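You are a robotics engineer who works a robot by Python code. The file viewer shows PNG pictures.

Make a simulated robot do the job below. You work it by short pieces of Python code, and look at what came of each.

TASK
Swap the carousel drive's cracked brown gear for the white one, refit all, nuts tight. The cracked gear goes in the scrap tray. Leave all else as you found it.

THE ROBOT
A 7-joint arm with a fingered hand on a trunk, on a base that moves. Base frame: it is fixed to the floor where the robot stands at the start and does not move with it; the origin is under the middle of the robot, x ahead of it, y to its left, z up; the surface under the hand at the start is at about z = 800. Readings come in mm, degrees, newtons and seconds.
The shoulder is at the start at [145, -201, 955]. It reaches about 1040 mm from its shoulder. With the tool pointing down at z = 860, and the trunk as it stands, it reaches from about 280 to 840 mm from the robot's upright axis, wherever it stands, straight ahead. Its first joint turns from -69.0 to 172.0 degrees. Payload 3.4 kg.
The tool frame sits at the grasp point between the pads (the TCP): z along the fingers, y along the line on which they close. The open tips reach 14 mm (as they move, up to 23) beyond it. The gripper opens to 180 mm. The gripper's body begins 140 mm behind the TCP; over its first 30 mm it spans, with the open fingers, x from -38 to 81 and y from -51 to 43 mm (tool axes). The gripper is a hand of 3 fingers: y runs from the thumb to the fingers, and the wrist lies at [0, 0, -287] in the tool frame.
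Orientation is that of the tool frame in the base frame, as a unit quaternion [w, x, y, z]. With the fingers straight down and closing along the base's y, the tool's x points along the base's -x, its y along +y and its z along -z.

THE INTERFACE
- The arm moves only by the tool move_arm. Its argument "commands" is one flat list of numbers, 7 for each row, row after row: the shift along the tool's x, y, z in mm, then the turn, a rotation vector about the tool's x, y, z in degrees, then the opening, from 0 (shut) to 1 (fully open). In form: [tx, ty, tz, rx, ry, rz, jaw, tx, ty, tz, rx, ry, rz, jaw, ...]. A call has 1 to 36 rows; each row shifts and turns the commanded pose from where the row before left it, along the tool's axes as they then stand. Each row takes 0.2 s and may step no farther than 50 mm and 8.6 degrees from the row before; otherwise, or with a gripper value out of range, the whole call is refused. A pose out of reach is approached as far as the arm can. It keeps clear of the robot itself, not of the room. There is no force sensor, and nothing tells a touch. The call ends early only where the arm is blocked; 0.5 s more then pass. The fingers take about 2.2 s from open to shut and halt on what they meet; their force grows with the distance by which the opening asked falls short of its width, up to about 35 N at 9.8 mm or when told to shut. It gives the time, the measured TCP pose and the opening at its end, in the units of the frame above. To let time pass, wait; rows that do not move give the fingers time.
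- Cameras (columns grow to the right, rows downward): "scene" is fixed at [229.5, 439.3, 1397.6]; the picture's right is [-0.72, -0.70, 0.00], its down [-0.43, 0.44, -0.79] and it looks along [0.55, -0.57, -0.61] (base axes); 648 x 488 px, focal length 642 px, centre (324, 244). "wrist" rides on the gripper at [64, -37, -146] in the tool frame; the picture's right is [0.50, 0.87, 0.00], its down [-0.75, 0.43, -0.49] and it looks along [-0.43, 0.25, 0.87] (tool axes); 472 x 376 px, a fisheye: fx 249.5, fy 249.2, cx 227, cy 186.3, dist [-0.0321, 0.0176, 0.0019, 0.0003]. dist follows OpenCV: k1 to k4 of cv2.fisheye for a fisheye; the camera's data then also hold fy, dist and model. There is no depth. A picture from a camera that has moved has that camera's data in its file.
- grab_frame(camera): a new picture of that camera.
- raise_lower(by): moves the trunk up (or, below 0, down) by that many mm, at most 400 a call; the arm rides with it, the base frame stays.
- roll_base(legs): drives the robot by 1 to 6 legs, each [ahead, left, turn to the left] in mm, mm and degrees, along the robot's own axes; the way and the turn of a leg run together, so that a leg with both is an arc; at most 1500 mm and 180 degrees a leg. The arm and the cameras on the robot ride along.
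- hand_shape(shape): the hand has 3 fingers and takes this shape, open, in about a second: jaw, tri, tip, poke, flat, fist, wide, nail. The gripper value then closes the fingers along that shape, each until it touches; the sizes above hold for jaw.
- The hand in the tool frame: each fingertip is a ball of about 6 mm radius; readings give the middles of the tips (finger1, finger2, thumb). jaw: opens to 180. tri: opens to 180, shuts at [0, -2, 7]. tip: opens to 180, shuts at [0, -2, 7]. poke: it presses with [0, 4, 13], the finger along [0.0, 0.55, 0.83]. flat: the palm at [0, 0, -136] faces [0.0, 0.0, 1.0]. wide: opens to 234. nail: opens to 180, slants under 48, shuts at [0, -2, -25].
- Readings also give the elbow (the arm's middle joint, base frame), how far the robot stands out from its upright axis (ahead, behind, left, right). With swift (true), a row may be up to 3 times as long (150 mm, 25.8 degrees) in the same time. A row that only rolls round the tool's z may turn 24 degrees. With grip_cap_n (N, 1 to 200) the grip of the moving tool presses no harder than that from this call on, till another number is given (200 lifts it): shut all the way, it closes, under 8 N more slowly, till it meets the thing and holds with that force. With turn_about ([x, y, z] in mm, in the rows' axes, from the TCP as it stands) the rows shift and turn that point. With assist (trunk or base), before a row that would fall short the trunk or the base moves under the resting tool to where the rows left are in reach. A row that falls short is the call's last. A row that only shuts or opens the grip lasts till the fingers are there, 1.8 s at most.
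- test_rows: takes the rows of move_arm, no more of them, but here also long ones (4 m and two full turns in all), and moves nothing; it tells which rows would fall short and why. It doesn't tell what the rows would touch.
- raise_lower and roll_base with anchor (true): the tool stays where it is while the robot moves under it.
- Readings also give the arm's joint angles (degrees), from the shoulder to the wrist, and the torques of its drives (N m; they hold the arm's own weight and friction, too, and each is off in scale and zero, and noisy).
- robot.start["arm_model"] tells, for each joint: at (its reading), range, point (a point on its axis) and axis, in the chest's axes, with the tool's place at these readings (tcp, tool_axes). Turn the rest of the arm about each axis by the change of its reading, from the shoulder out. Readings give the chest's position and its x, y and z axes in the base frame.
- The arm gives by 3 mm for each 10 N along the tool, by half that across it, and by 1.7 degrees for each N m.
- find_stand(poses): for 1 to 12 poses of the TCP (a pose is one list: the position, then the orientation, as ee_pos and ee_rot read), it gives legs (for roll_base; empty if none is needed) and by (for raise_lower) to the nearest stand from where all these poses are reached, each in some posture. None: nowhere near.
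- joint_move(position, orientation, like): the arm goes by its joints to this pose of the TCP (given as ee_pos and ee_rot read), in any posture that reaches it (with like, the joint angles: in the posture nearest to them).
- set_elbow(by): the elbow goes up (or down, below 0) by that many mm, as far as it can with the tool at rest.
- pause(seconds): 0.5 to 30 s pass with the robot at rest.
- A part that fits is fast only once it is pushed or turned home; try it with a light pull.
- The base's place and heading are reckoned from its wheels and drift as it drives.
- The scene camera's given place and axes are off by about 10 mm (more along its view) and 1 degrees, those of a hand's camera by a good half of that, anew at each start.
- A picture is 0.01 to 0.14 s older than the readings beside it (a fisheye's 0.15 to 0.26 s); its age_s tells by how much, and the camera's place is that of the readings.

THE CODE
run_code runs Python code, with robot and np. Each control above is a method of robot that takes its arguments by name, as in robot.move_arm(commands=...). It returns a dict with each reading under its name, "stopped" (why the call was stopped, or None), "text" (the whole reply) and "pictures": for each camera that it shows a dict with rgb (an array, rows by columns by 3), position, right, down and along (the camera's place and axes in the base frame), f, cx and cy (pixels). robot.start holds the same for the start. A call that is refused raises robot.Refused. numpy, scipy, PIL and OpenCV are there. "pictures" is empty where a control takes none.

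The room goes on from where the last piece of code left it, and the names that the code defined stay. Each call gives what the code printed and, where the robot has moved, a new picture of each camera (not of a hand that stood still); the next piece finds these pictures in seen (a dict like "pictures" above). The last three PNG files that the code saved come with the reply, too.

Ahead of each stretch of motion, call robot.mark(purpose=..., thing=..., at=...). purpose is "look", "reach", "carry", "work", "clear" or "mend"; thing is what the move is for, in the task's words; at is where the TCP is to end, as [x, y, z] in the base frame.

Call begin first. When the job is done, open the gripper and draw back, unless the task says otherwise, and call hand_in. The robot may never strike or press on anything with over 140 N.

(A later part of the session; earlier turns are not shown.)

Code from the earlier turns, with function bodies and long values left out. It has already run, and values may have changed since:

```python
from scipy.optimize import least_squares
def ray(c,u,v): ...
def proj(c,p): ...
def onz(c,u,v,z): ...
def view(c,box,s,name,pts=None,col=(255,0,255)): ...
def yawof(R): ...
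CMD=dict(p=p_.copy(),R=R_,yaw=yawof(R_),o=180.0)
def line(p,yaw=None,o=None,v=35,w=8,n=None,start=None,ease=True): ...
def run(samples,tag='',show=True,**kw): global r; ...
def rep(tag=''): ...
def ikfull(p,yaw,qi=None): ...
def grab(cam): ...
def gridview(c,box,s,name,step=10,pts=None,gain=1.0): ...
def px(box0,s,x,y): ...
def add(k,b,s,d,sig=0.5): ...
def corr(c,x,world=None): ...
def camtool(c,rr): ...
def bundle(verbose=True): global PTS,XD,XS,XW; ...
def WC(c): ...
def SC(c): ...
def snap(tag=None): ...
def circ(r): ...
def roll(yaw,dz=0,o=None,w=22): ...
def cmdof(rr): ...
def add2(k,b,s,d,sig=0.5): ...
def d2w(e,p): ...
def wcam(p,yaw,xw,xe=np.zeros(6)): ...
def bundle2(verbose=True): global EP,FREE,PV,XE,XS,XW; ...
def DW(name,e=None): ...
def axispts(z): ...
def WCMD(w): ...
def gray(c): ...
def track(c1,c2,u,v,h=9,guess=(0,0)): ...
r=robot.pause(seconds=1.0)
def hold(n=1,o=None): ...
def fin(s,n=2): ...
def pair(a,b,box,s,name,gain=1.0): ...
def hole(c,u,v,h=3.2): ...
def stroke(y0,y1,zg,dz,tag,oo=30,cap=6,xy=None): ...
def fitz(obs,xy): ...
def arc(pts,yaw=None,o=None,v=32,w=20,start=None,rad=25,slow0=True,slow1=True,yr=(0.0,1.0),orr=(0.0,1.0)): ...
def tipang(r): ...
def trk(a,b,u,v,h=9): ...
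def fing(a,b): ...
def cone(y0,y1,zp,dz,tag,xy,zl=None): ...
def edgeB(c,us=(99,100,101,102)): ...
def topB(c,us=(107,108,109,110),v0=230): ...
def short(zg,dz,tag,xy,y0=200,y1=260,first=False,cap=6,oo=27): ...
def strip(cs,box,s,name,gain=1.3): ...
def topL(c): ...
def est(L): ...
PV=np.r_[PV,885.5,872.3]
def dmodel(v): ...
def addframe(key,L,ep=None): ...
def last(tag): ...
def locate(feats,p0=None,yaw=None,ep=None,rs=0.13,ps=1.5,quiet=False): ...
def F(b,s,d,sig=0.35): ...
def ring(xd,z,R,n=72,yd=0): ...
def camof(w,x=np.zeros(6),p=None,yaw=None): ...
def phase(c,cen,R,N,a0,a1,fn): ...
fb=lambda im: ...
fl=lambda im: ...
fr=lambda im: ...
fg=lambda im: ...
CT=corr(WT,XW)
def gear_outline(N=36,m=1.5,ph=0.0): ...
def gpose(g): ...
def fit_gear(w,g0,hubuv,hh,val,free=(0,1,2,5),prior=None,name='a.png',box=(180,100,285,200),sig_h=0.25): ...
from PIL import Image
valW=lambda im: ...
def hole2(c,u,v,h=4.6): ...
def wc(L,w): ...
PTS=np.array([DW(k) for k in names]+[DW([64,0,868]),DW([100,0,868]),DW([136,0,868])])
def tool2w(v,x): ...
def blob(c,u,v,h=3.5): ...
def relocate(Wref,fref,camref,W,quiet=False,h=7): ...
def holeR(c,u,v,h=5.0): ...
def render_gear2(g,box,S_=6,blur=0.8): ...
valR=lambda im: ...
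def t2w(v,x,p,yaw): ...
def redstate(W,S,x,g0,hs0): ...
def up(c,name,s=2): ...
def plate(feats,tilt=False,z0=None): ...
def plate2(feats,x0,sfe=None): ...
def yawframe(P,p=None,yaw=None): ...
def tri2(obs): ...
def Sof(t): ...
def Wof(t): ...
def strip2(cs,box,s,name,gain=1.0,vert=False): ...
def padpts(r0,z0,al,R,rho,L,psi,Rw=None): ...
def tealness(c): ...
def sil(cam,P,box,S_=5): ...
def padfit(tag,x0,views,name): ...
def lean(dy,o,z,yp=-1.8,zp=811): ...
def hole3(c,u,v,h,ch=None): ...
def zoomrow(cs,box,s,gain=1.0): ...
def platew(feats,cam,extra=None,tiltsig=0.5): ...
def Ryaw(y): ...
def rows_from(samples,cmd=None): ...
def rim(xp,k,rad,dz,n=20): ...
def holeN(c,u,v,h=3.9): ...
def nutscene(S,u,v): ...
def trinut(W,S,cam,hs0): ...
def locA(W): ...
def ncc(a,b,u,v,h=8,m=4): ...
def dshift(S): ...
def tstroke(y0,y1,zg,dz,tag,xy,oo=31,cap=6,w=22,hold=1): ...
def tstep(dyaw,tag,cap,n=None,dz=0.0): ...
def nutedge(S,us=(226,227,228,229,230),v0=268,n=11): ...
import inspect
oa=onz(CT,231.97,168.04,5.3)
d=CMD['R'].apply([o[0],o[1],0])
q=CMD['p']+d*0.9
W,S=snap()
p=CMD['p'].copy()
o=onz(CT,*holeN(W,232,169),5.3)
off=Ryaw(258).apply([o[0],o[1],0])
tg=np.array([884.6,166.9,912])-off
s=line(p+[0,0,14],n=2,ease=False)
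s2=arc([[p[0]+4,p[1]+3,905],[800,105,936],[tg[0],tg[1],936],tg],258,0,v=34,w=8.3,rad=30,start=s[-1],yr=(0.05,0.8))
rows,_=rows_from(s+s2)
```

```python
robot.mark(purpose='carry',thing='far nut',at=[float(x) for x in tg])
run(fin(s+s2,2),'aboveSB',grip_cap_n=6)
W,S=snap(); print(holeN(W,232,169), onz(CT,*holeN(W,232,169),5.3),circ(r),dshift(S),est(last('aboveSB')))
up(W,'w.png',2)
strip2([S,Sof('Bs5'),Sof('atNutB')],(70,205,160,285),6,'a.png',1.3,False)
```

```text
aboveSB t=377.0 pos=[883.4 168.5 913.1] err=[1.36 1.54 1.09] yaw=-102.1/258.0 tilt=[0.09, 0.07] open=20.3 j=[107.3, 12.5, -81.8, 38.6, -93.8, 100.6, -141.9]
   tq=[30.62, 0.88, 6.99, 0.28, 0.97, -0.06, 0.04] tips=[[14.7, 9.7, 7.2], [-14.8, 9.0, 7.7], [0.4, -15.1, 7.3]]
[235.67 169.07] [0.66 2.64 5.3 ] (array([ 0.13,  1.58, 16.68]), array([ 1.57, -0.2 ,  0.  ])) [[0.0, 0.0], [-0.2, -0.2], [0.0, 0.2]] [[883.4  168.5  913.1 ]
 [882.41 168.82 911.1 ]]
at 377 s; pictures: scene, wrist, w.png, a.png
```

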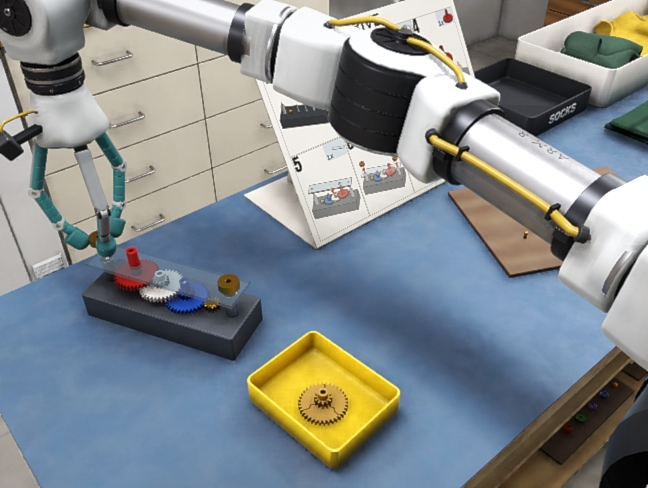

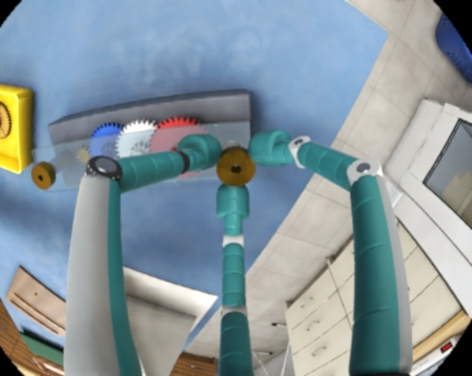

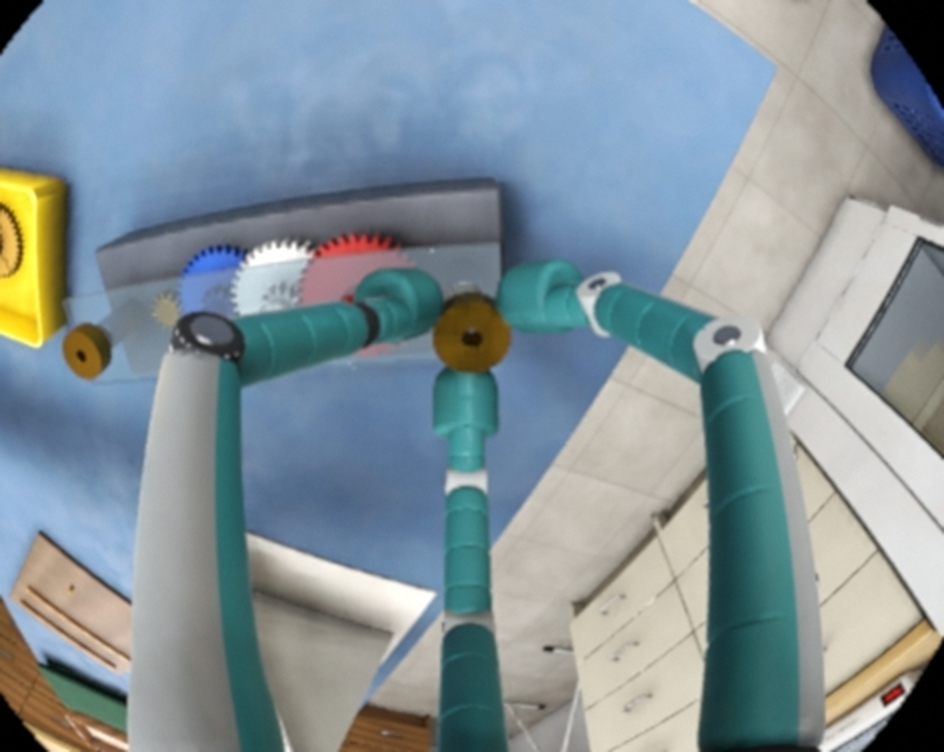

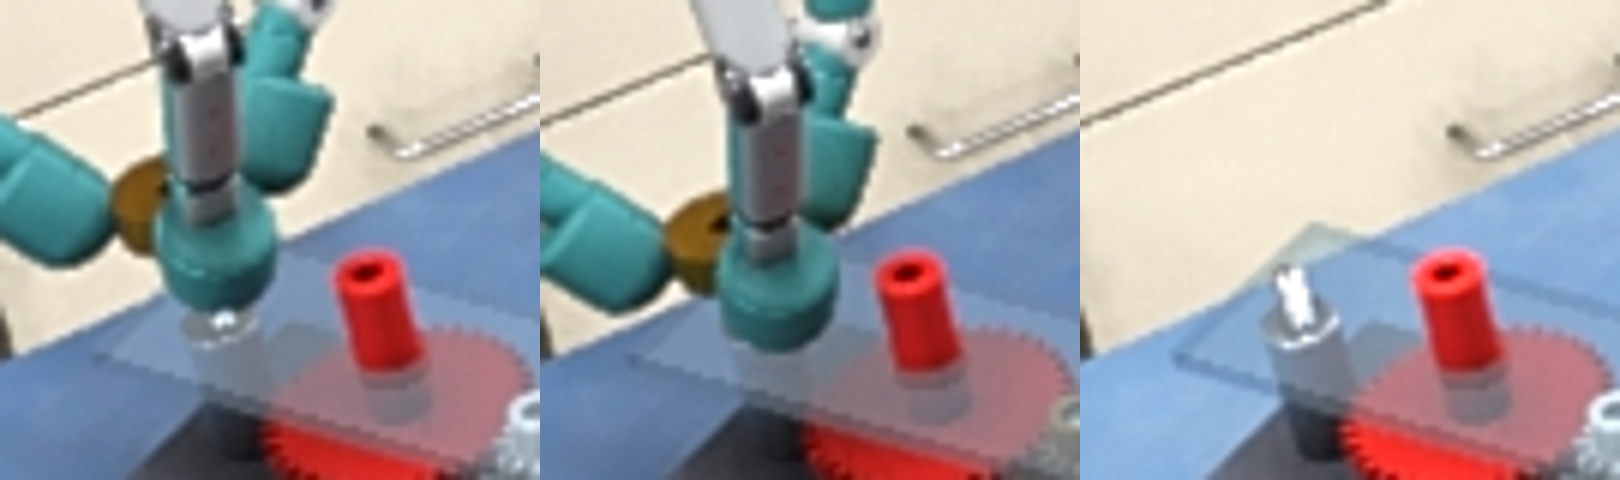

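```python
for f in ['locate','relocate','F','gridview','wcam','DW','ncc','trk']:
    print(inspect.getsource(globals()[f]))
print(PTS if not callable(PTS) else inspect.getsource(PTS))
for t in ['Bs1','Bs2','Bs3','Bs4','Bs5']:
    print(t,holeN(Wof(t),232,169),last(t)['r']['ee_pos'],est(last(t))[1])
strip2([W,Wof('Bs4')],(30,70,290,210),5,'a.png',1.3,True)
```

```text
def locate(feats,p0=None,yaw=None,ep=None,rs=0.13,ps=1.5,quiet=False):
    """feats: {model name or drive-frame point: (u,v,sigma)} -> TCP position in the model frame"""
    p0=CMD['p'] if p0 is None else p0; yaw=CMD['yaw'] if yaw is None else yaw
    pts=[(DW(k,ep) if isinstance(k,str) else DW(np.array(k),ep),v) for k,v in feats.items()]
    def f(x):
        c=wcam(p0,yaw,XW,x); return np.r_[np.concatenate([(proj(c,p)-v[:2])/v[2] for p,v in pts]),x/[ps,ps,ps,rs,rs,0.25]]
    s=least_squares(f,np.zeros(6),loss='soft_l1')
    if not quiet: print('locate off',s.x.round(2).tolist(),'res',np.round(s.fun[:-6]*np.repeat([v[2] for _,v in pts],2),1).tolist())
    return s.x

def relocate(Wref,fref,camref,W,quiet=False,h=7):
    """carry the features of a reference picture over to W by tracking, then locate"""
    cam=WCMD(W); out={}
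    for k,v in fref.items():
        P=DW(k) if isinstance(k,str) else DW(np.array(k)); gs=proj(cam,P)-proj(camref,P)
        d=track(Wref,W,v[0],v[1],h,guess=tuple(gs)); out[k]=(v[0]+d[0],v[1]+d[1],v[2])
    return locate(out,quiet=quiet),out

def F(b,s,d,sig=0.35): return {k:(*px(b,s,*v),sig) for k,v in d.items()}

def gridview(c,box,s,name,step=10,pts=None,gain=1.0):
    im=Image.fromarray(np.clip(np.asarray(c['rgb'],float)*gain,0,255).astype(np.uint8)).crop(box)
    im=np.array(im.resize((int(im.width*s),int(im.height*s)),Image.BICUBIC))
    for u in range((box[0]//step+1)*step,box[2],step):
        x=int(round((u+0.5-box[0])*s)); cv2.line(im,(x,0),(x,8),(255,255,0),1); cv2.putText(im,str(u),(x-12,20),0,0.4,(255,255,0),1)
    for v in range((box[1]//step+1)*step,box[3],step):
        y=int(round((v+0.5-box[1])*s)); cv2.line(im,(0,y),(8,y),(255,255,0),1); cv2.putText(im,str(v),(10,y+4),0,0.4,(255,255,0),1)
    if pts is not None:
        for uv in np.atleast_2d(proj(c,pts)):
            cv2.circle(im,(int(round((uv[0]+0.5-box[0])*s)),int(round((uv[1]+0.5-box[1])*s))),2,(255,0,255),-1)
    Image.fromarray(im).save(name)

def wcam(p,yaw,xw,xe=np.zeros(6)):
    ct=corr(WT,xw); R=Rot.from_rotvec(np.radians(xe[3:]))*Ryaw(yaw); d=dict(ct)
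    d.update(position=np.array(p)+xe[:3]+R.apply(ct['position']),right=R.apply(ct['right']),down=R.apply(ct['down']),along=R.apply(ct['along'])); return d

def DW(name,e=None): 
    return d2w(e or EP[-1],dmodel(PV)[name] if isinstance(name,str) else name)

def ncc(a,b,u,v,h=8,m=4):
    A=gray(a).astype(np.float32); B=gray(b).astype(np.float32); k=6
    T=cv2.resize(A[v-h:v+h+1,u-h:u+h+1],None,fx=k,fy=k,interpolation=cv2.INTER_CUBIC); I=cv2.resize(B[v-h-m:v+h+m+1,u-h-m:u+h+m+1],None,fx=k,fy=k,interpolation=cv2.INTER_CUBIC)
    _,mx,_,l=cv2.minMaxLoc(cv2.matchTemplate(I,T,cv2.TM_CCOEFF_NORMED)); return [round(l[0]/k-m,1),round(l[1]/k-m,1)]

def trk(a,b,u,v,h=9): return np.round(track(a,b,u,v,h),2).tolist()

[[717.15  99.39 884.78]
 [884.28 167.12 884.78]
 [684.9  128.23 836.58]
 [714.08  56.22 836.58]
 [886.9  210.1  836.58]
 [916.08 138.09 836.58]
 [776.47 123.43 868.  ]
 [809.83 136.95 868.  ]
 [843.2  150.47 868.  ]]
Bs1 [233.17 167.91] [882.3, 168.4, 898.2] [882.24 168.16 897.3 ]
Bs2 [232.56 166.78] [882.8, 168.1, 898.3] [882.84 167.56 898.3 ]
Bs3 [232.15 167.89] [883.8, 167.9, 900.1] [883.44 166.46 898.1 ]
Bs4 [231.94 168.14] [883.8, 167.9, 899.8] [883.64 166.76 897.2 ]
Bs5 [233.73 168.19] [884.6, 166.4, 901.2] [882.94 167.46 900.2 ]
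at 377 s; pictures: a.png
```

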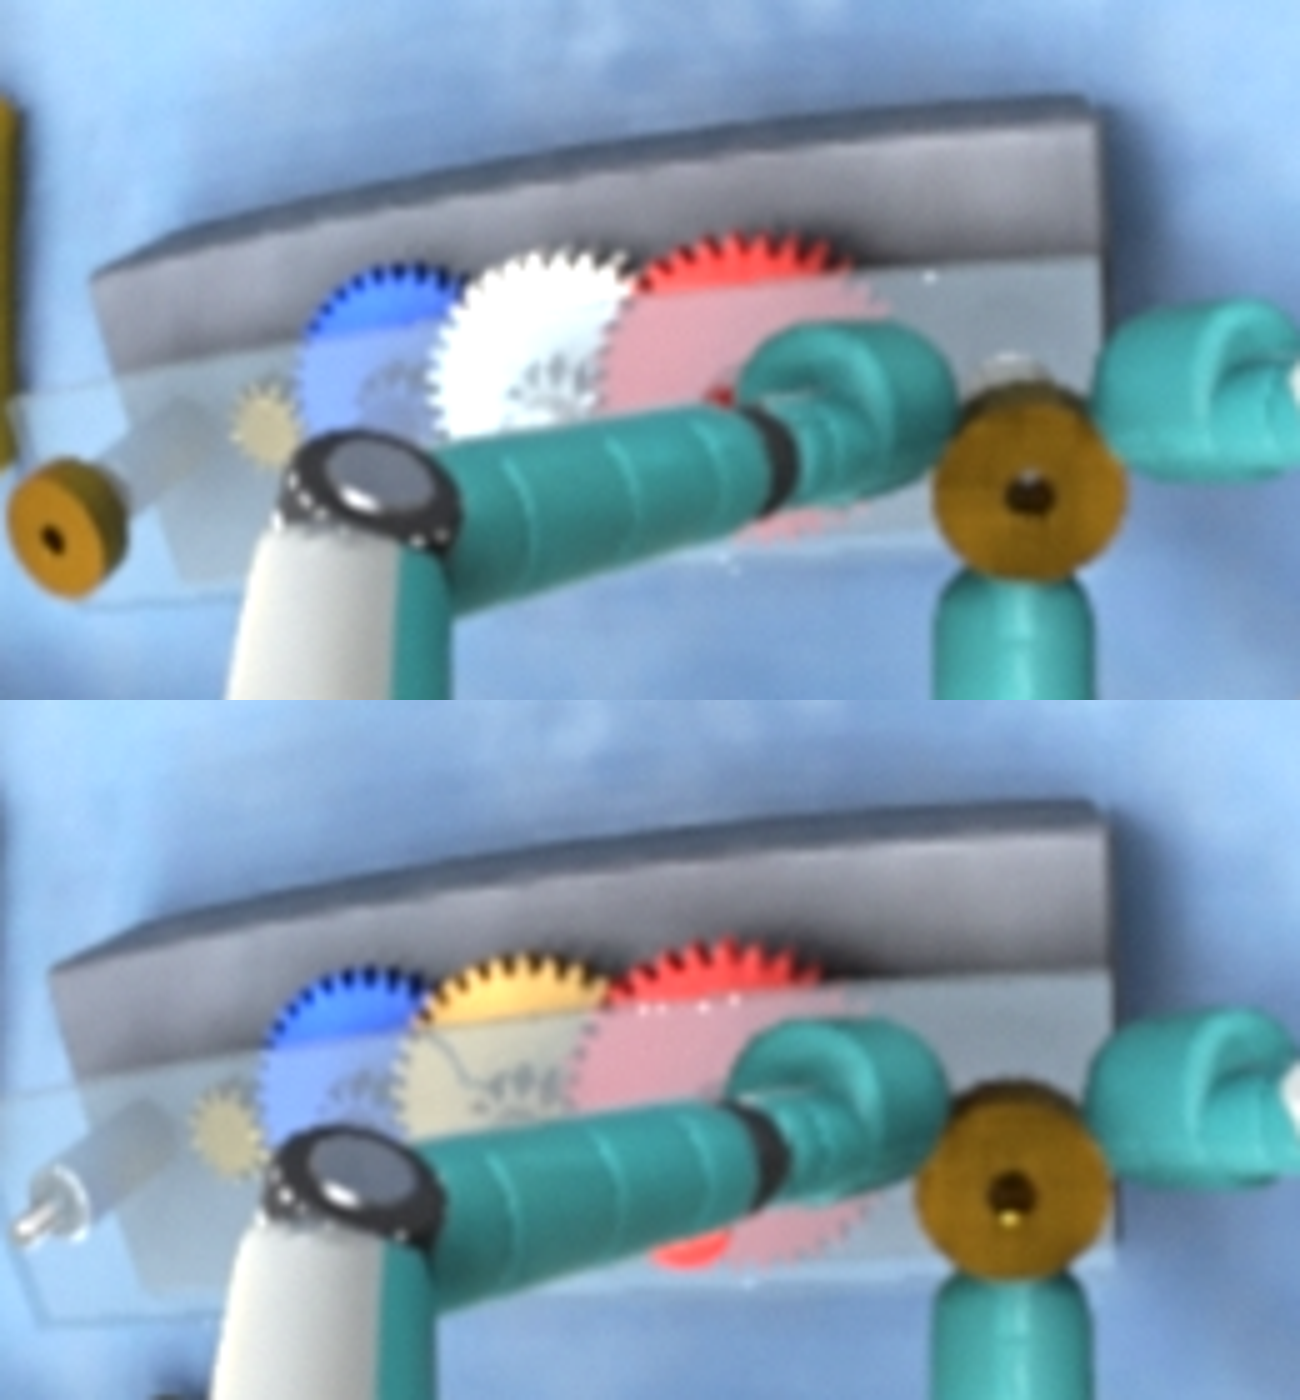

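```python
print({k:np.round(v,1) for k,v in dmodel(PV).items()})
gridview(W,(215,75,275,190),10,'a.png',gain=1.4,pts=None)
gridview(Wof('Bs4'),(215,75,275,190),10,'b.png',gain=1.4)
a=np.array(Image.open('a.png')); b=np.array(Image.open('b.png')); Image.fromarray(np.hstack([a,b])).save('a.png')
gridview(W,(25,105,105,200),9,'b.png',gain=1.4); a=np.array(Image.open('b.png'))
gridview(Wof('Bs4'),(25,105,105,200),9,'b.png',gain=1.4); b=np.array(Image.open('b.png')); Image.fromarray(np.hstack([a,b])).save('b.png')
```

```text
{'nutA': array([  0. ,   0. , 890.5]), 'nutB': array([180.3,   0. , 890.5]), 'blue': array([ 64. ,   0. , 870.3]), 'brown': array([100. ,   0. , 870.3]), 'red': array([136. ,   0. , 897.9]), 'bnp': array([-19.1,  38.8, 836.6]), 'cnp': array([-15.1,  23.9, 875.5]), 'bnm': array([-19.1, -38.8, 836.6]), 'cnm': array([-15.1, -23.9, 875.5]), 'bfp': array([198.9,  38.8, 836.6]), 'cfp': array([195.7,  23.9, 875.5]), 'bfm': array([198.9, -38.8, 836.6]), 'cfm': array([195.7, -23.9, 875.5]), 'sA': array([  0. ,   0. , 884.8]), 'sB': array([180.3,   0. , 884.8]), 'pA': array([  0.,   0., 871.]), 'pB': array([180.3,   0. , 871. ])}
at 377 s; pictures: a.png, b.png
```

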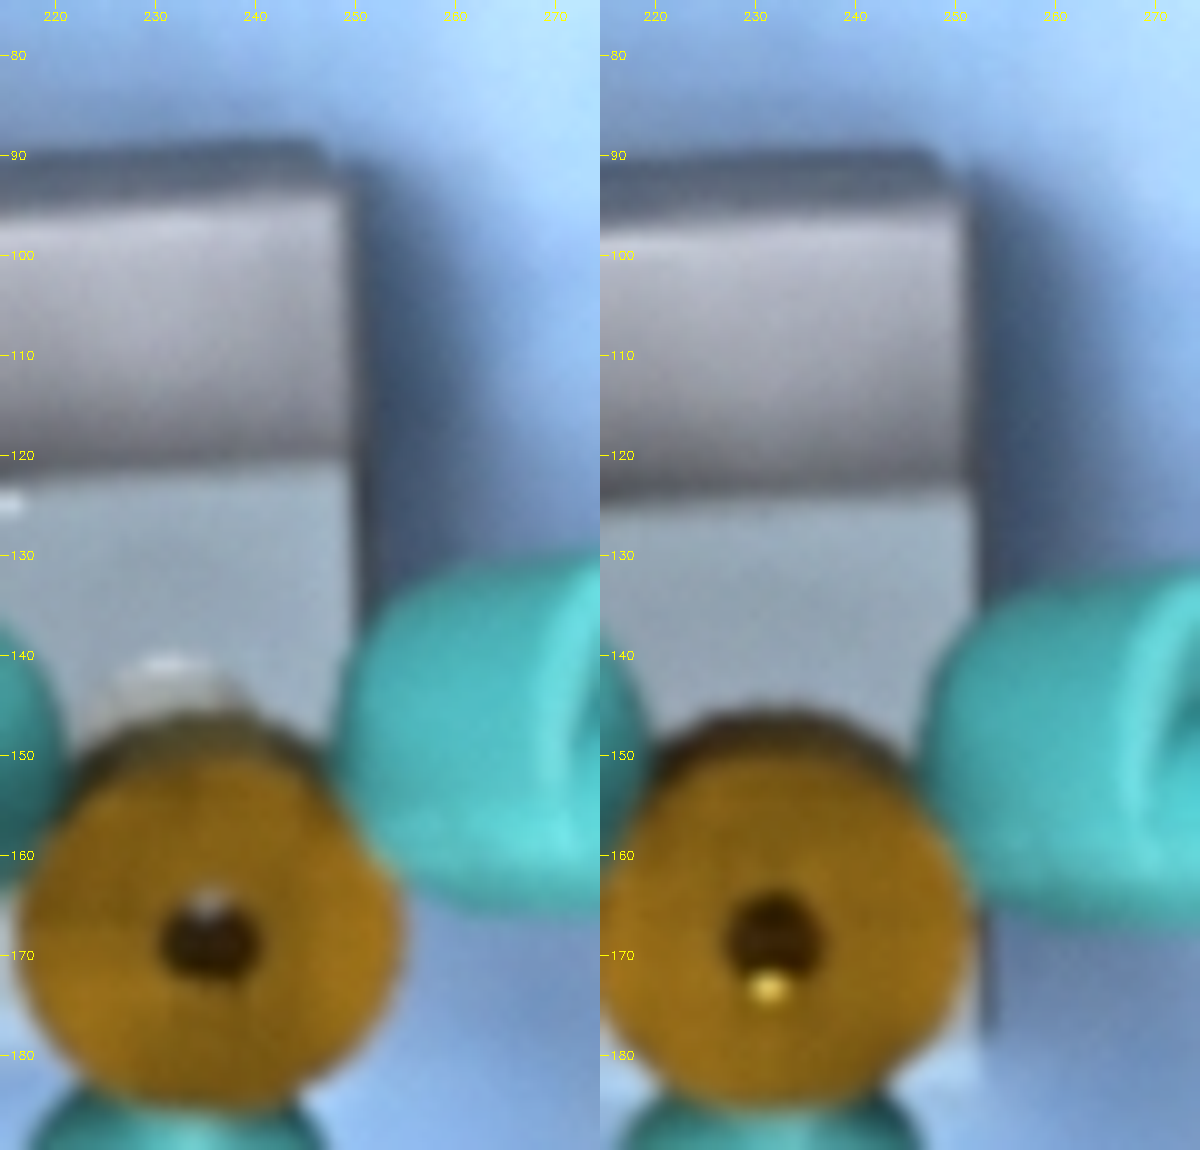

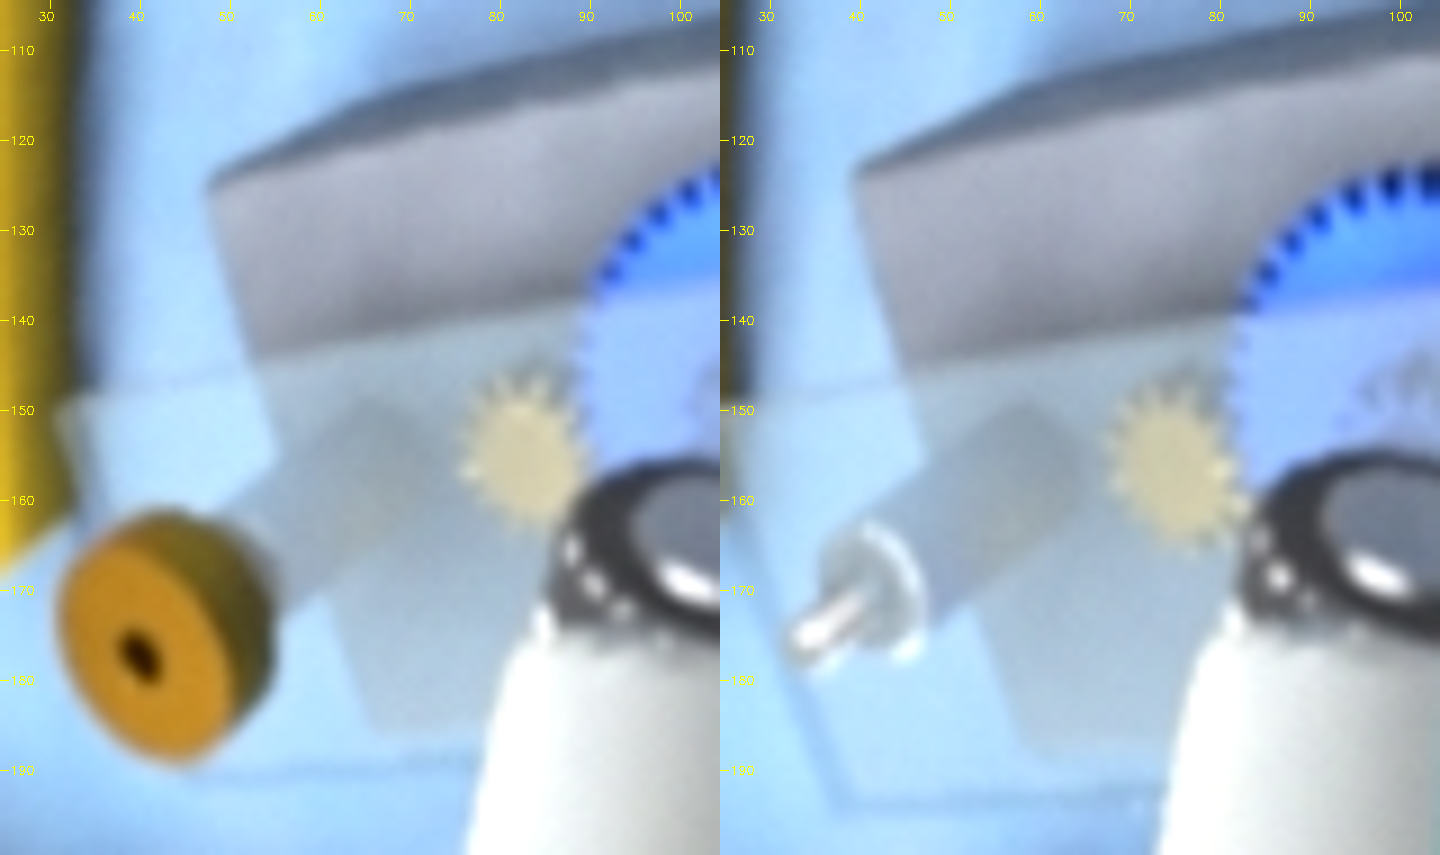

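```python
fN={**F((215,75),10,{'bfp':(345,188),'cfp':(353,459)}),**F((25,105),9,{'bnp':(207,188),'bnm':(376,738),'nutA':(140,657),'cnp':(53,400)})}
fR={**F((215,75),10,{'bfp':(967-600,209),'cfp':(975-600,489)}),**F((25,105),9,{'bnp':(852-720,176),'bnm':(1030-720,756),'sA':(800-720,648),'cnm':(842-720,808)})}
xN=locate(fN); pR=last('Bs4')['cmd']['p']+[0.6,0.8,2.5]; xR=locate(fR,pR,260)
cN=wcam(CMD['p'],258,XW,xN); cR=wcam(pR,260,XW,xR)
print('TCP now',CMD['p']+xN[:3],'TCP ref',pR+xR[:3])
hR=holeN(Wof('Bs4'),232,169)
for z in (893.5,894,894.5): print('ref nut',onz(cR,*hR,z))
zN=CMD['p'][2]+xN[2]
for dz in (4.3,5.1): print('nut now',onz(cN,235.5,168.5,zN-dz))
print('post rim pred',proj(cN,DW('pB')),proj(cN,DW('sB')))
```

```text
locate off [1.95, -0.12, -0.35, -0.0, 0.01, -0.2] res [-0.1, 0.3, 0.1, -0.1, -0.7, -0.3, -0.1, -0.0, -0.0, -0.2, 1.1, 1.2]
locate off [0.28, -0.34, -2.24, 0.05, -0.01, -0.99] res [-0.1, -0.3, 0.1, 0.6, -0.0, 0.1, -0.2, -0.2, 0.6, -0.0, -0.1, -0.0]
TCP now [883.99 166.84 911.66] TCP ref [884.38 166.06 898.8 ]
ref nut [884.52 166.04 893.5 ]
ref nut [884.44 166.26 894.  ]
ref nut [884.35 166.47 894.5 ]
nut now [886.29 167.72 907.36]
nut now [886.43 167.37 906.56]
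post rim pred [231.46 149.1 ] [231.76 155.61]
at 377 s; pictures: none, as the robot has not moved
```

```python
from scipy.ndimage import map_coordinates
def rim(c,u0,v0):
    g=np.asarray(c['rgb'],float); m=(g[...,0]-g[...,2])/(g.sum(2)+20)
    rr=np.arange(12,25,0.1); out=[]
    for a in np.radians(np.arange(0,360,6)):
        uu=u0+rr*np.cos(a); vv=v0+rr*np.sin(a)
        pr=map_coordinates(g[...,0]-g[...,2],[vv,uu],order=3); d=np.gradient(pr); i=np.argmin(d)
        out.append((uu[i],vv[i],-d[i]))
    return np.array(out)
def fitnut(c,u0,v0,R=13.0):
    E=rim(c,u0,v0); 
    D=np.array([ray(CT,u,v)[1] for u,v,_ in E]); O=np.array(CT['position'])
    def f(x):
        n=np.array([x[3],x[4],1.0]); n/=np.linalg.norm(n); t=((x[:3]-O)@n)/(D@n); P=O+t[:,None]*D
        return np.linalg.norm(P-x[:3],axis=1)-R
    s=least_squares(f,[0,0,5,0,0],loss='soft_l1',f_scale=0.1); return s.x[:3].round(2),np.degrees(s.x[3:]).round(1),np.std(s.fun).round(2)
for nm,w in [('now',W),('gripNB',Wof('gripNB')),('atNutB',Wof('atNutB')),('Bs4',Wof('Bs4')),('Bs3',Wof('Bs3')),('gripNA',Wof('gripNA')),('aboveSA',Wof('aboveSA')),('TA3',Wof('TA3'))]:
    h=holeN(w,232,169); print(nm,h,fitnut(w,*h))
```

```text
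now [235.67 169.07] (array([0.25, 2.74, 6.79]), array([-1.9,  1.5]), np.float64(0.21))
gripNB [235.36 169.14] (array([1.54, 1.52, 2.12]), array([-1.2, -0.8]), np.float64(0.17))
atNutB [233.3  166.64] (array([ 2.07, -0.5 ,  3.13]), array([-1. ,  1.1]), np.float64(0.13))
Bs4 [231.94 168.14] (array([-0.11,  0.56,  6.  ]), array([-6. ,  0.4]), np.float64(0.71))
Bs3 [232.15 167.89] (array([0.32, 0.12, 5.38]), array([-2. ,  0.6]), np.float64(0.68))
gripNA [231.91 167.99] (array([ 2.37, -1.8 , -0.84]), array([0.1, 2.8]), np.float64(0.14))
aboveSA [231.51 167.84] (array([ 0.6 , -0.21,  4.66]), array([-3.9,  1.4]), np.float64(0.14))
TA3 [231.25 170.  ] (array([ 0.97, -0.21,  1.68]), array([-0.5,  1. ]), np.float64(0.12))
at 377 s; pictures: none, as the robot has not moved
```

```python
q=CMD['p']+[-2.0,-0.6,0]; q[2]=906.3
robot.mark(purpose='carry',thing='far nut',at=[float(x) for x in q])
run(fin(line(q,n=3),2),'tipSB',grip_cap_n=6)
W0=W; W,S=snap()
def tracknow(Wref,fref,camref,W,dz=5.3):
    x,f=relocate(Wref,fref,camref,W); cN=wcam(CMD['p'],CMD['yaw'],XW,x); T=CMD['p']+x[:3]; h=holeN(W,235,169)
    print('TCP',T,'hole',h,'nut',onz(cN,*h,T[2]-dz)); return f,cN
f2,c2=tracknow(W0,fN,cN,W)
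gridview(W,(205,110,275,195),10,'a.png',gain=1.4,pts=None)
print(proj(c2,DW('pB')),proj(c2,DW('sB')))
```

```text
tipSB t=378.1 pos=[880.4 167.9 907.8] err=[0.32 1.55 1.5 ] yaw=-102.1/258.0 tilt=[0.09, 0.07] open=20.3 j=[106.8, 13.2, -81.8, 40.0, -93.8, 100.3, -141.2]
   tq=[30.4, 0.67, 7.13, 0.39, 0.96, 0.02, 0.02] tips=[[14.7, 9.7, 7.2], [-14.8, 9.0, 7.7], [0.4, -15.1, 7.3]]
locate off [1.57, 0.03, 0.0, 0.0, 0.04, -0.28] res [-0.1, 0.1, 0.3, -0.0, -0.7, -0.0, -0.3, -0.2, 0.0, -0.3, 1.0, 1.8]
TCP [881.65 166.39 906.31] hole [235.39 169.59] nut [884.31 166.05 901.01]
[234.64 151.88] [235.16 158.76]
at 378 s; pictures: scene, wrist, a.png
```

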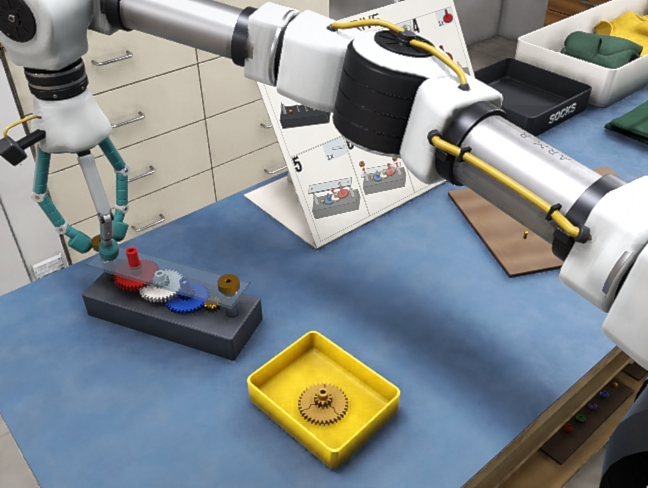

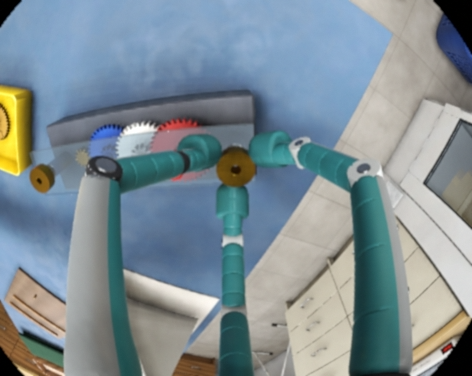

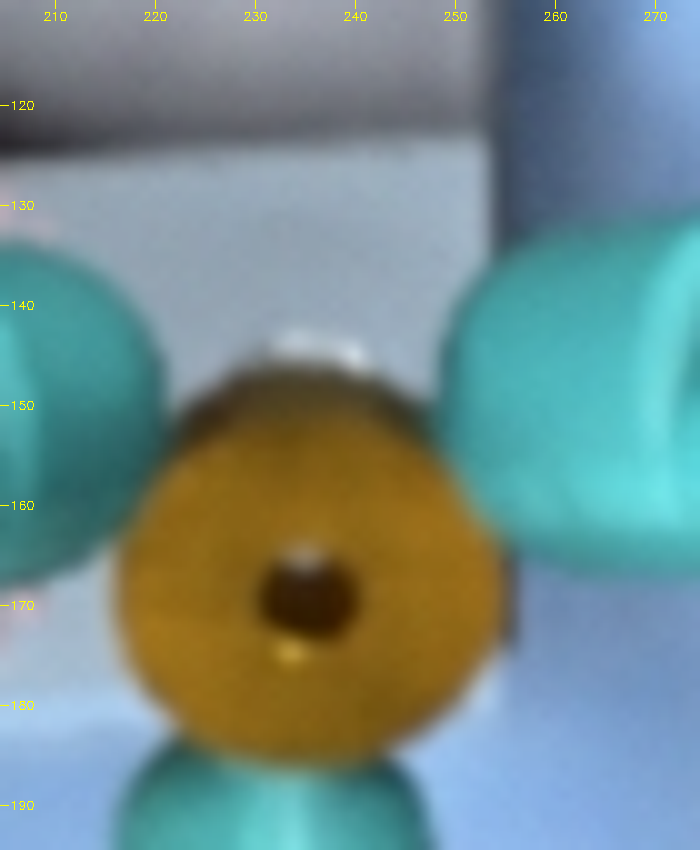

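```python
q=CMD['p']+[0,0.4,0]; q[2]=899.3
robot.mark(purpose='carry',thing='far nut',at=[float(x) for x in q])
s=line([q[0],q[1],904.8],n=1)+line(q,n=3,start=(np.array([q[0],q[1],904.8]),258,0),ease=False)
run(fin(s,2),'onSB',grip_cap_n=6)
W1=W; W,S=snap()
f3,c3=tracknow(W1,f2,c2,W)
print(fitnut(W,*holeN(W,235,169)),dshift(S))
strip2([W1,W,Wof('Bs4')],(205,110,275,195),7,'a.png',1.4,False)
strip2([Sof('tipSB'),S,Sof('Bs4')],(70,215,150,285),6,'b.png',1.3,False)
```

```text
onSB t=379.9 pos=[880.7 168.1 898.7] err=[ 0.63  1.33 -0.6 ] yaw=-102.2/258.0 tilt=[0.02, 0.16] open=20.4 j=[106.2, 13.4, -82.0, 40.6, -94.0, 99.7, -140.9]
   tq=[30.44, -0.53, 7.5, 1.02, 1.68, 0.47, 0.04] tips=[[15.7, 10.4, 7.0], [-14.0, 8.7, 6.9], [-0.1, -14.4, 6.6]]
locate off [1.5, -0.19, -0.85, 0.01, 0.06, -0.4] res [-0.3, 0.5, 0.5, -0.2, -0.3, -0.0, -0.6, -0.7, 0.5, -0.2, 0.1, 1.9]
TCP [881.57 166.58 898.45] hole [236.5  169.69] nut [884.96 166.39 893.15]
(array([0.47, 3.38, 7.41]), array([-36.9,  30.7]), np.float64(0.83)) [[0.0, 0.0], [-0.2, -0.2], [0.0, 0.3]]
at 380 s; pictures: scene, wrist, a.png, b.png
```

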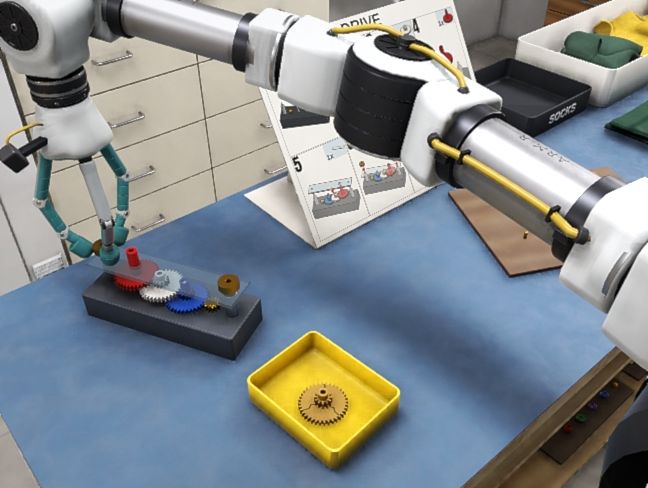

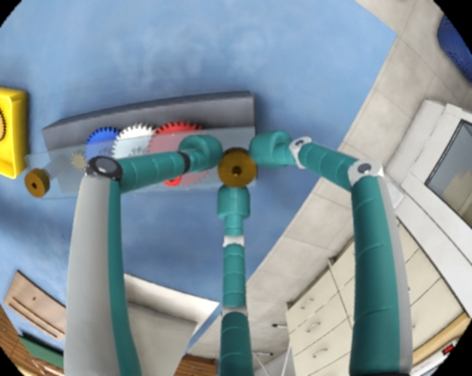

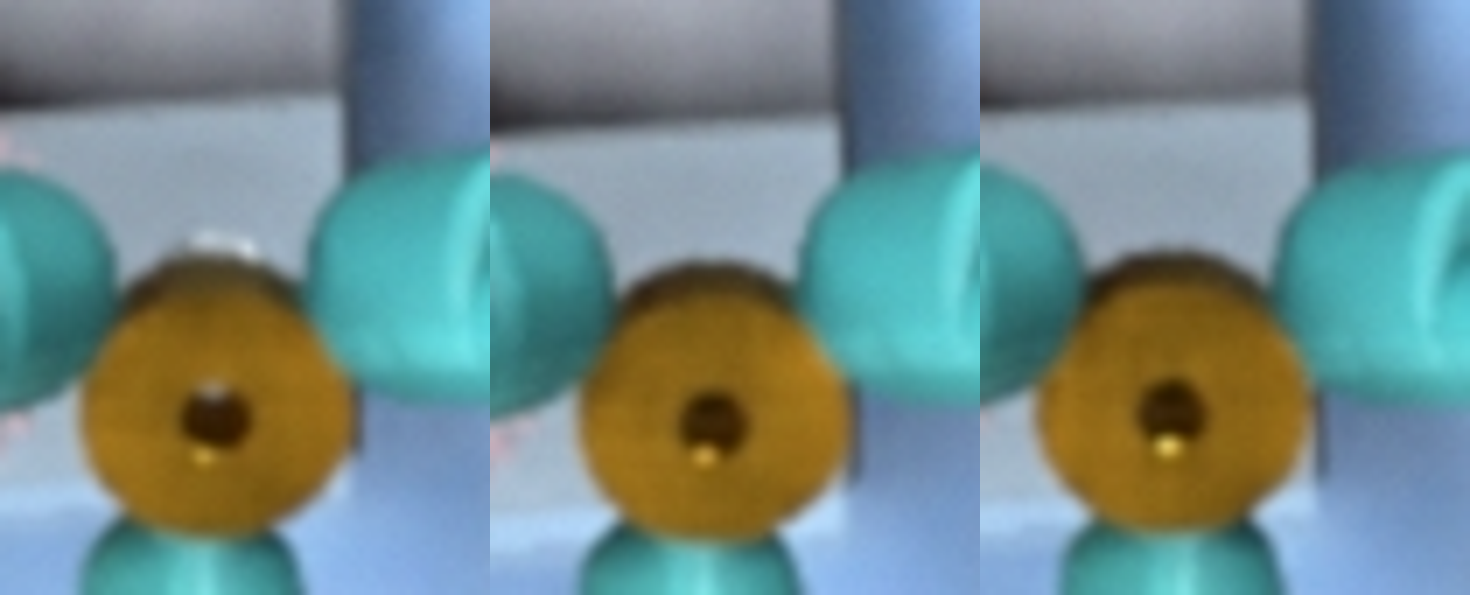

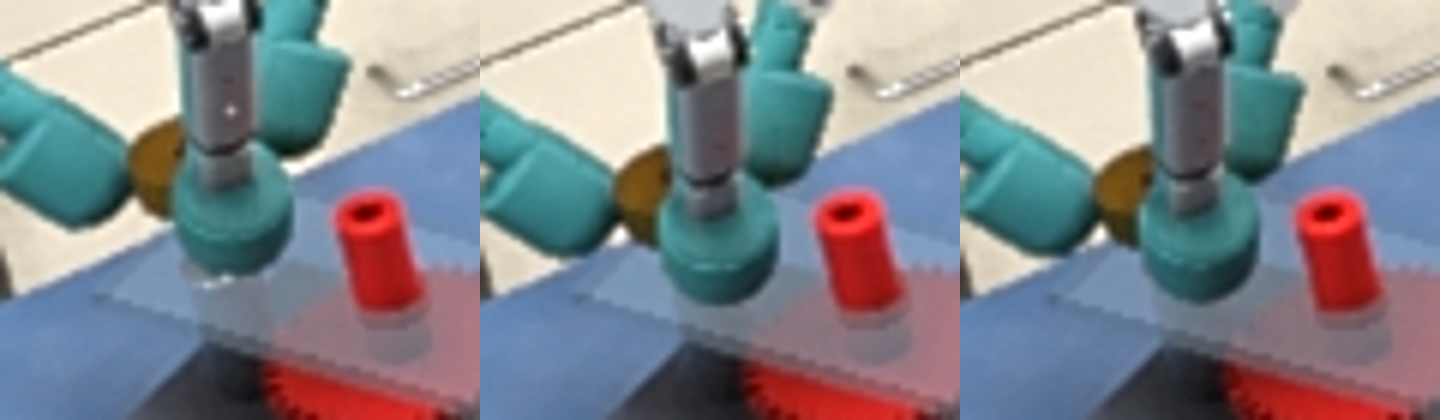

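```python
o=onz(CT,*holeN(W,235,169),5.3); o[2]=0; print(o)
ax=CMD['p']+Ryaw(258).apply(o)*1.0; print(ax)
ax[:2]=[883.2,166.7]
robot.mark(purpose='work',thing='far nut',at=[float(ax[0]),float(ax[1]),897.8])
s=[]
for y,z in ((250,898.4),(233,898.1),(216,897.9),(200,897.8)):
    q=ax-Ryaw(y).apply(o*0.9); q[2]=z; s.append((q,y,0))
rows,_=rows_from(s); print(np.array(rows))
```

```text
[0.54 3.36 0.  ]
[883.46 166.6  899.3 ]
[[ 0.5  0.   0.9  0.  -0.   8.   0. ]
 [ 0.9  0.   0.3  0.  -0.  17.   0. ]
 [ 0.9 -0.   0.2  0.  -0.  17.   0. ]
 [ 0.9 -0.   0.1  0.  -0.  16.   0. ]]
at 380 s; pictures: none, as the robot has not moved
```

```python
run(fin(s,1),'TB1',grip_cap_n=6)
W,S=snap(); print(holeN(W,235,169),circ(r),dshift(S),topB(S))
strip2([W,Wof('gripB3'),Wof('gripB2')],(195,110,275,205),6,'a.png',1.4,False)
strip2([S,Sof('gripB3'),Sof('gripB2')],(70,215,150,285),6,'b.png',1.3,False)
```

```text
TB1 t=381.4 pos=[880.8 169.9 897.6] err=[-0.95  0.55 -0.21] yaw=-160.1/200.0 tilt=[0.02, -0.11] open=20.8 j=[106.1, 12.8, -81.7, 39.8, -94.4, 99.8, -83.2]
   tq=[29.5, -1.05, 7.24, 0.34, 1.3, 0.05, 0.05] tips=[[16.1, 10.2, 7.7], [-13.7, 9.4, 7.5], [-0.1, -14.4, 6.6]]
[236.89 169.5 ] (array([ 1.4 ,  2.24, 16.71]), array([ 2.09, -1.63,  0.  ])) [[0.0, 0.0], [-0.2, -0.2], [0.7, 0.5]] [238.14 238.54 238.77 239.14]
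at 381 s; pictures: scene, wrist, a.png, b.png
```

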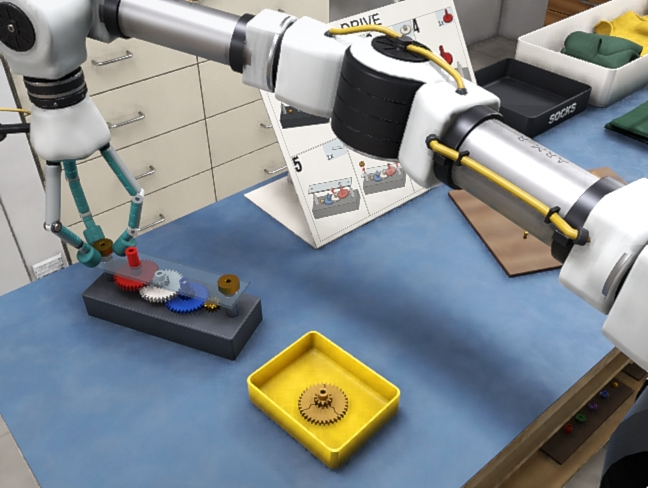

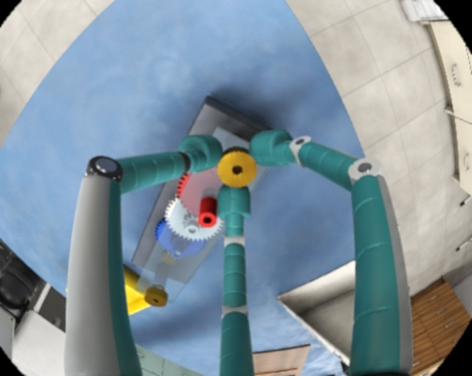

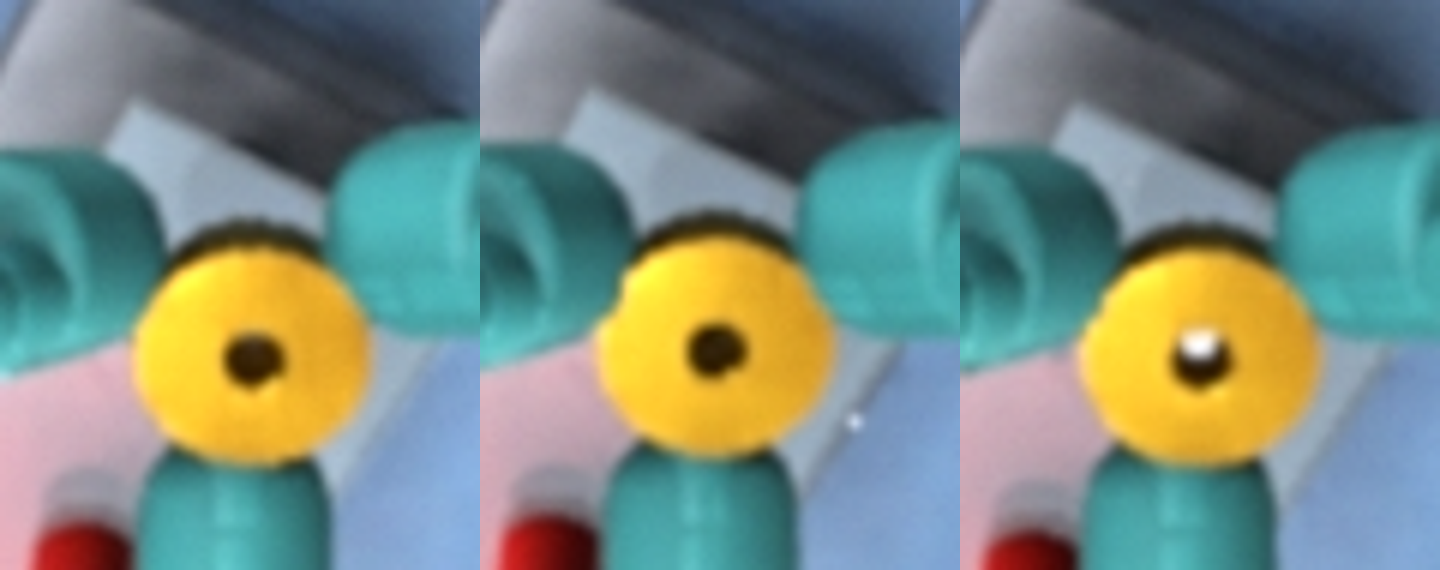

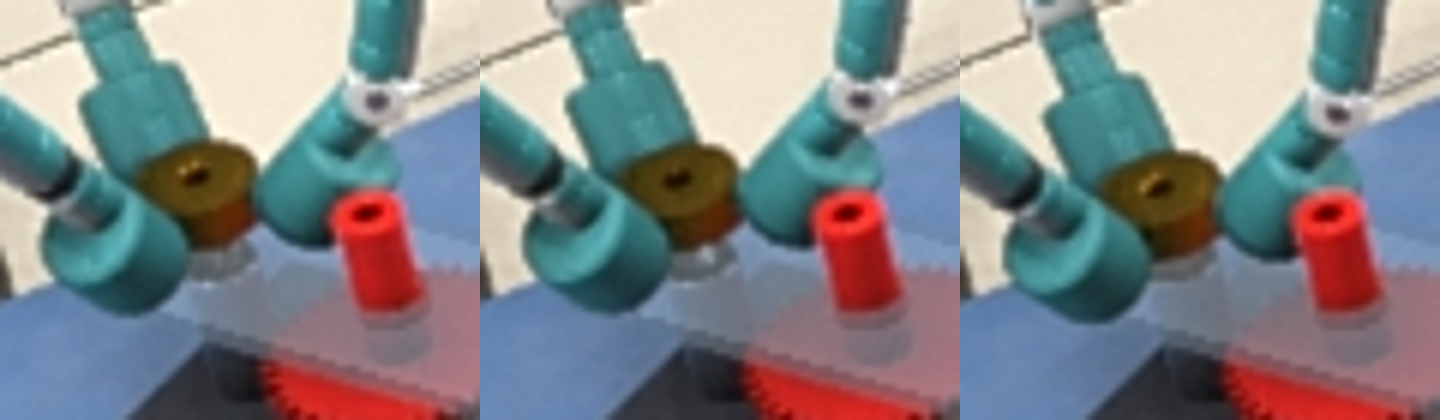

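```python
for t in ['gripB','B0','gripB2','gripB3','Bs1','Bs2','Bs3','Bs4','onSB','TB1']:
    L=last(t); w=Wof(t); h=holeN(w,234,169); 
    zt={'gripB':890.3,'B0':890.4,'gripB2':891.5,'gripB3':893.6}.get(t,894.0)
    dz=np.mean(est(L)[:,2])-zt
    o=onz(CT,*h,dz); o[2]=0; cc,dd=circ(L['r'])
    print(t,L['cmd']['yaw'],'nut(cmd)',(L['cmd']['p']+Ryaw(L['cmd']['yaw']).apply(o))[:2].round(1),'circ',(L['cmd']['p']+Ryaw(L['cmd']['yaw']).apply([cc[0],cc[1],0]))[:2].round(1),'dz',round(dz,1),topB(Sof(t)))
for t in ['Bcone0','Bcone1','B1','B2','B3','Blook','B4','B6','B7']:
    L=last(t); print(t,L['cmd']['p'].round(1),L['r']['ee_pos'],L['r']['joint torques'],circ(L['r'])[0].round(1),topB(Sof(t)))
strip2([Sof('B4'),Sof('B6'),Sof('B7')],(60,205,150,285),6,'b.png',1.3,False)
strip2([Wof('B4'),Wof('B6'),Wof('B7')],(175,110,295,225),4,'a.png',1.3,False)
```

```text
gripB -38 nut(cmd) [883.9 167.7] circ [884.2 168. ] dz 3.6 [240.6  240.52 240.49 240.68]
B0 22.0 nut(cmd) [883.  167.8] circ [882.6 168.1] dz 3.2 [232.88 231.83 235.12 236.12]
gripB2 200 nut(cmd) [884.3 164.7] circ [883.7 165.1] dz 3.2 [239.88 239.94 240.05 240.53]
gripB3 200 nut(cmd) [884.5 165.3] circ [884.2 165.9] dz 4.3 [238.77 238.8  239.02 239.38]
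Bs1 260.0 nut(cmd) [884.1 166.7] circ [883.7 165.5] dz 3.8 [237.   235.83 233.61 234.03]
Bs2 260.0 nut(cmd) [883.5 167.1] circ [882.4 166. ] dz 4.3 [236.7  236.   234.17 232.83]
Bs3 260.0 nut(cmd) [883.7 165.9] circ [882.7 167.1] dz 5.1 [240.5  236.07 234.9  235.47]
Bs4 260.0 nut(cmd) [883.5 165.9] circ [883.3 166.2] dz 4.5 [237.5 237.  239.5 239.5]
onSB 258.0 nut(cmd) [883.3 167. ] circ [882.4 167.6] dz 4.4 [235.5  235.17 233.94 232.93]
TB1 200 nut(cmd) [884.2 167. ] circ [883.8 167.7] dz 3.5 [238.14 238.54 238.77 239.14]
Bcone0 [883.5 167.4 909. ] [884.4, 168.3, 909.2] [29.97, -0.04, 6.4, -3.33, 1.01, 0.16, -0.04] [ 0.3 -0.5 10. ] [236.58 237.9  237.55 238.38]
Bcone1 [883.  167.2 905. ] [883.1, 169.5, 908.0] [27.56, -0.85, 5.95, -2.55, 1.08, 0.15, 0.01] [-0.5  0.3  8.9] [233.14 234.77 237.76 238.06]
B1 [883.  167.  905.1] [882.2, 168.0, 907.8] [27.17, -0.26, 6.42, -1.23, 1.0, -0.26, -0.06] [ 0.9 -1.2 10. ] [239.68 237.57 237.08 236.76]
B2 [883.  167.  905.8] [882.6, 168.6, 907.9] [28.02, -0.47, 6.01, -1.56, 0.9, 0.33, 0.03] [-0.5 -0.4 10.7] [237.45 234.95 237.09 239.7 ]
B3 [883.  167.  906.7] [882.9, 169.6, 907.9] [30.15, 0.53, 6.97, -1.59, 0.91, 0.0, -0.03] [-0.7 -0.5 10.6] [237.7  237.55 235.77 239.02]
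Blook [883.3 167.2 914. ] [882.5, 168.9, 915.0] [30.38, 0.91, 6.61, -3.2, 0.89, 0.05, -0.05] [ 0.5 -0.4 21.5] [240.22 240.53 240.58 240.74]
B4 [883.2 166.4 902.7] [882.2, 168.4, 907.8] [24.61, -1.23, 4.75, -1.23, 0.68, -0.03, -0.06] [ 0.6 -0.4 10.5] [240.12 237.55 237.53 235.94]
B6 [883.1 165.8 903.6] [881.6, 166.6, 908.7] [24.85, 0.52, 4.66, -1.68, 0.11, -0.22, -0.04] [ 0.7 -0.1 10.3] [239.4  236.89 236.83 236.45]
B7 [883.1 165.8 904.5] [881.8, 167.3, 909.6] [25.73, -0.86, 5.36, -1.5, 0.68, -0.14, -0.06] [-0.6 -0.6  9.7] [239.81 239.27 239.17 236.14]
at 381 s; pictures: b.png, a.png
```

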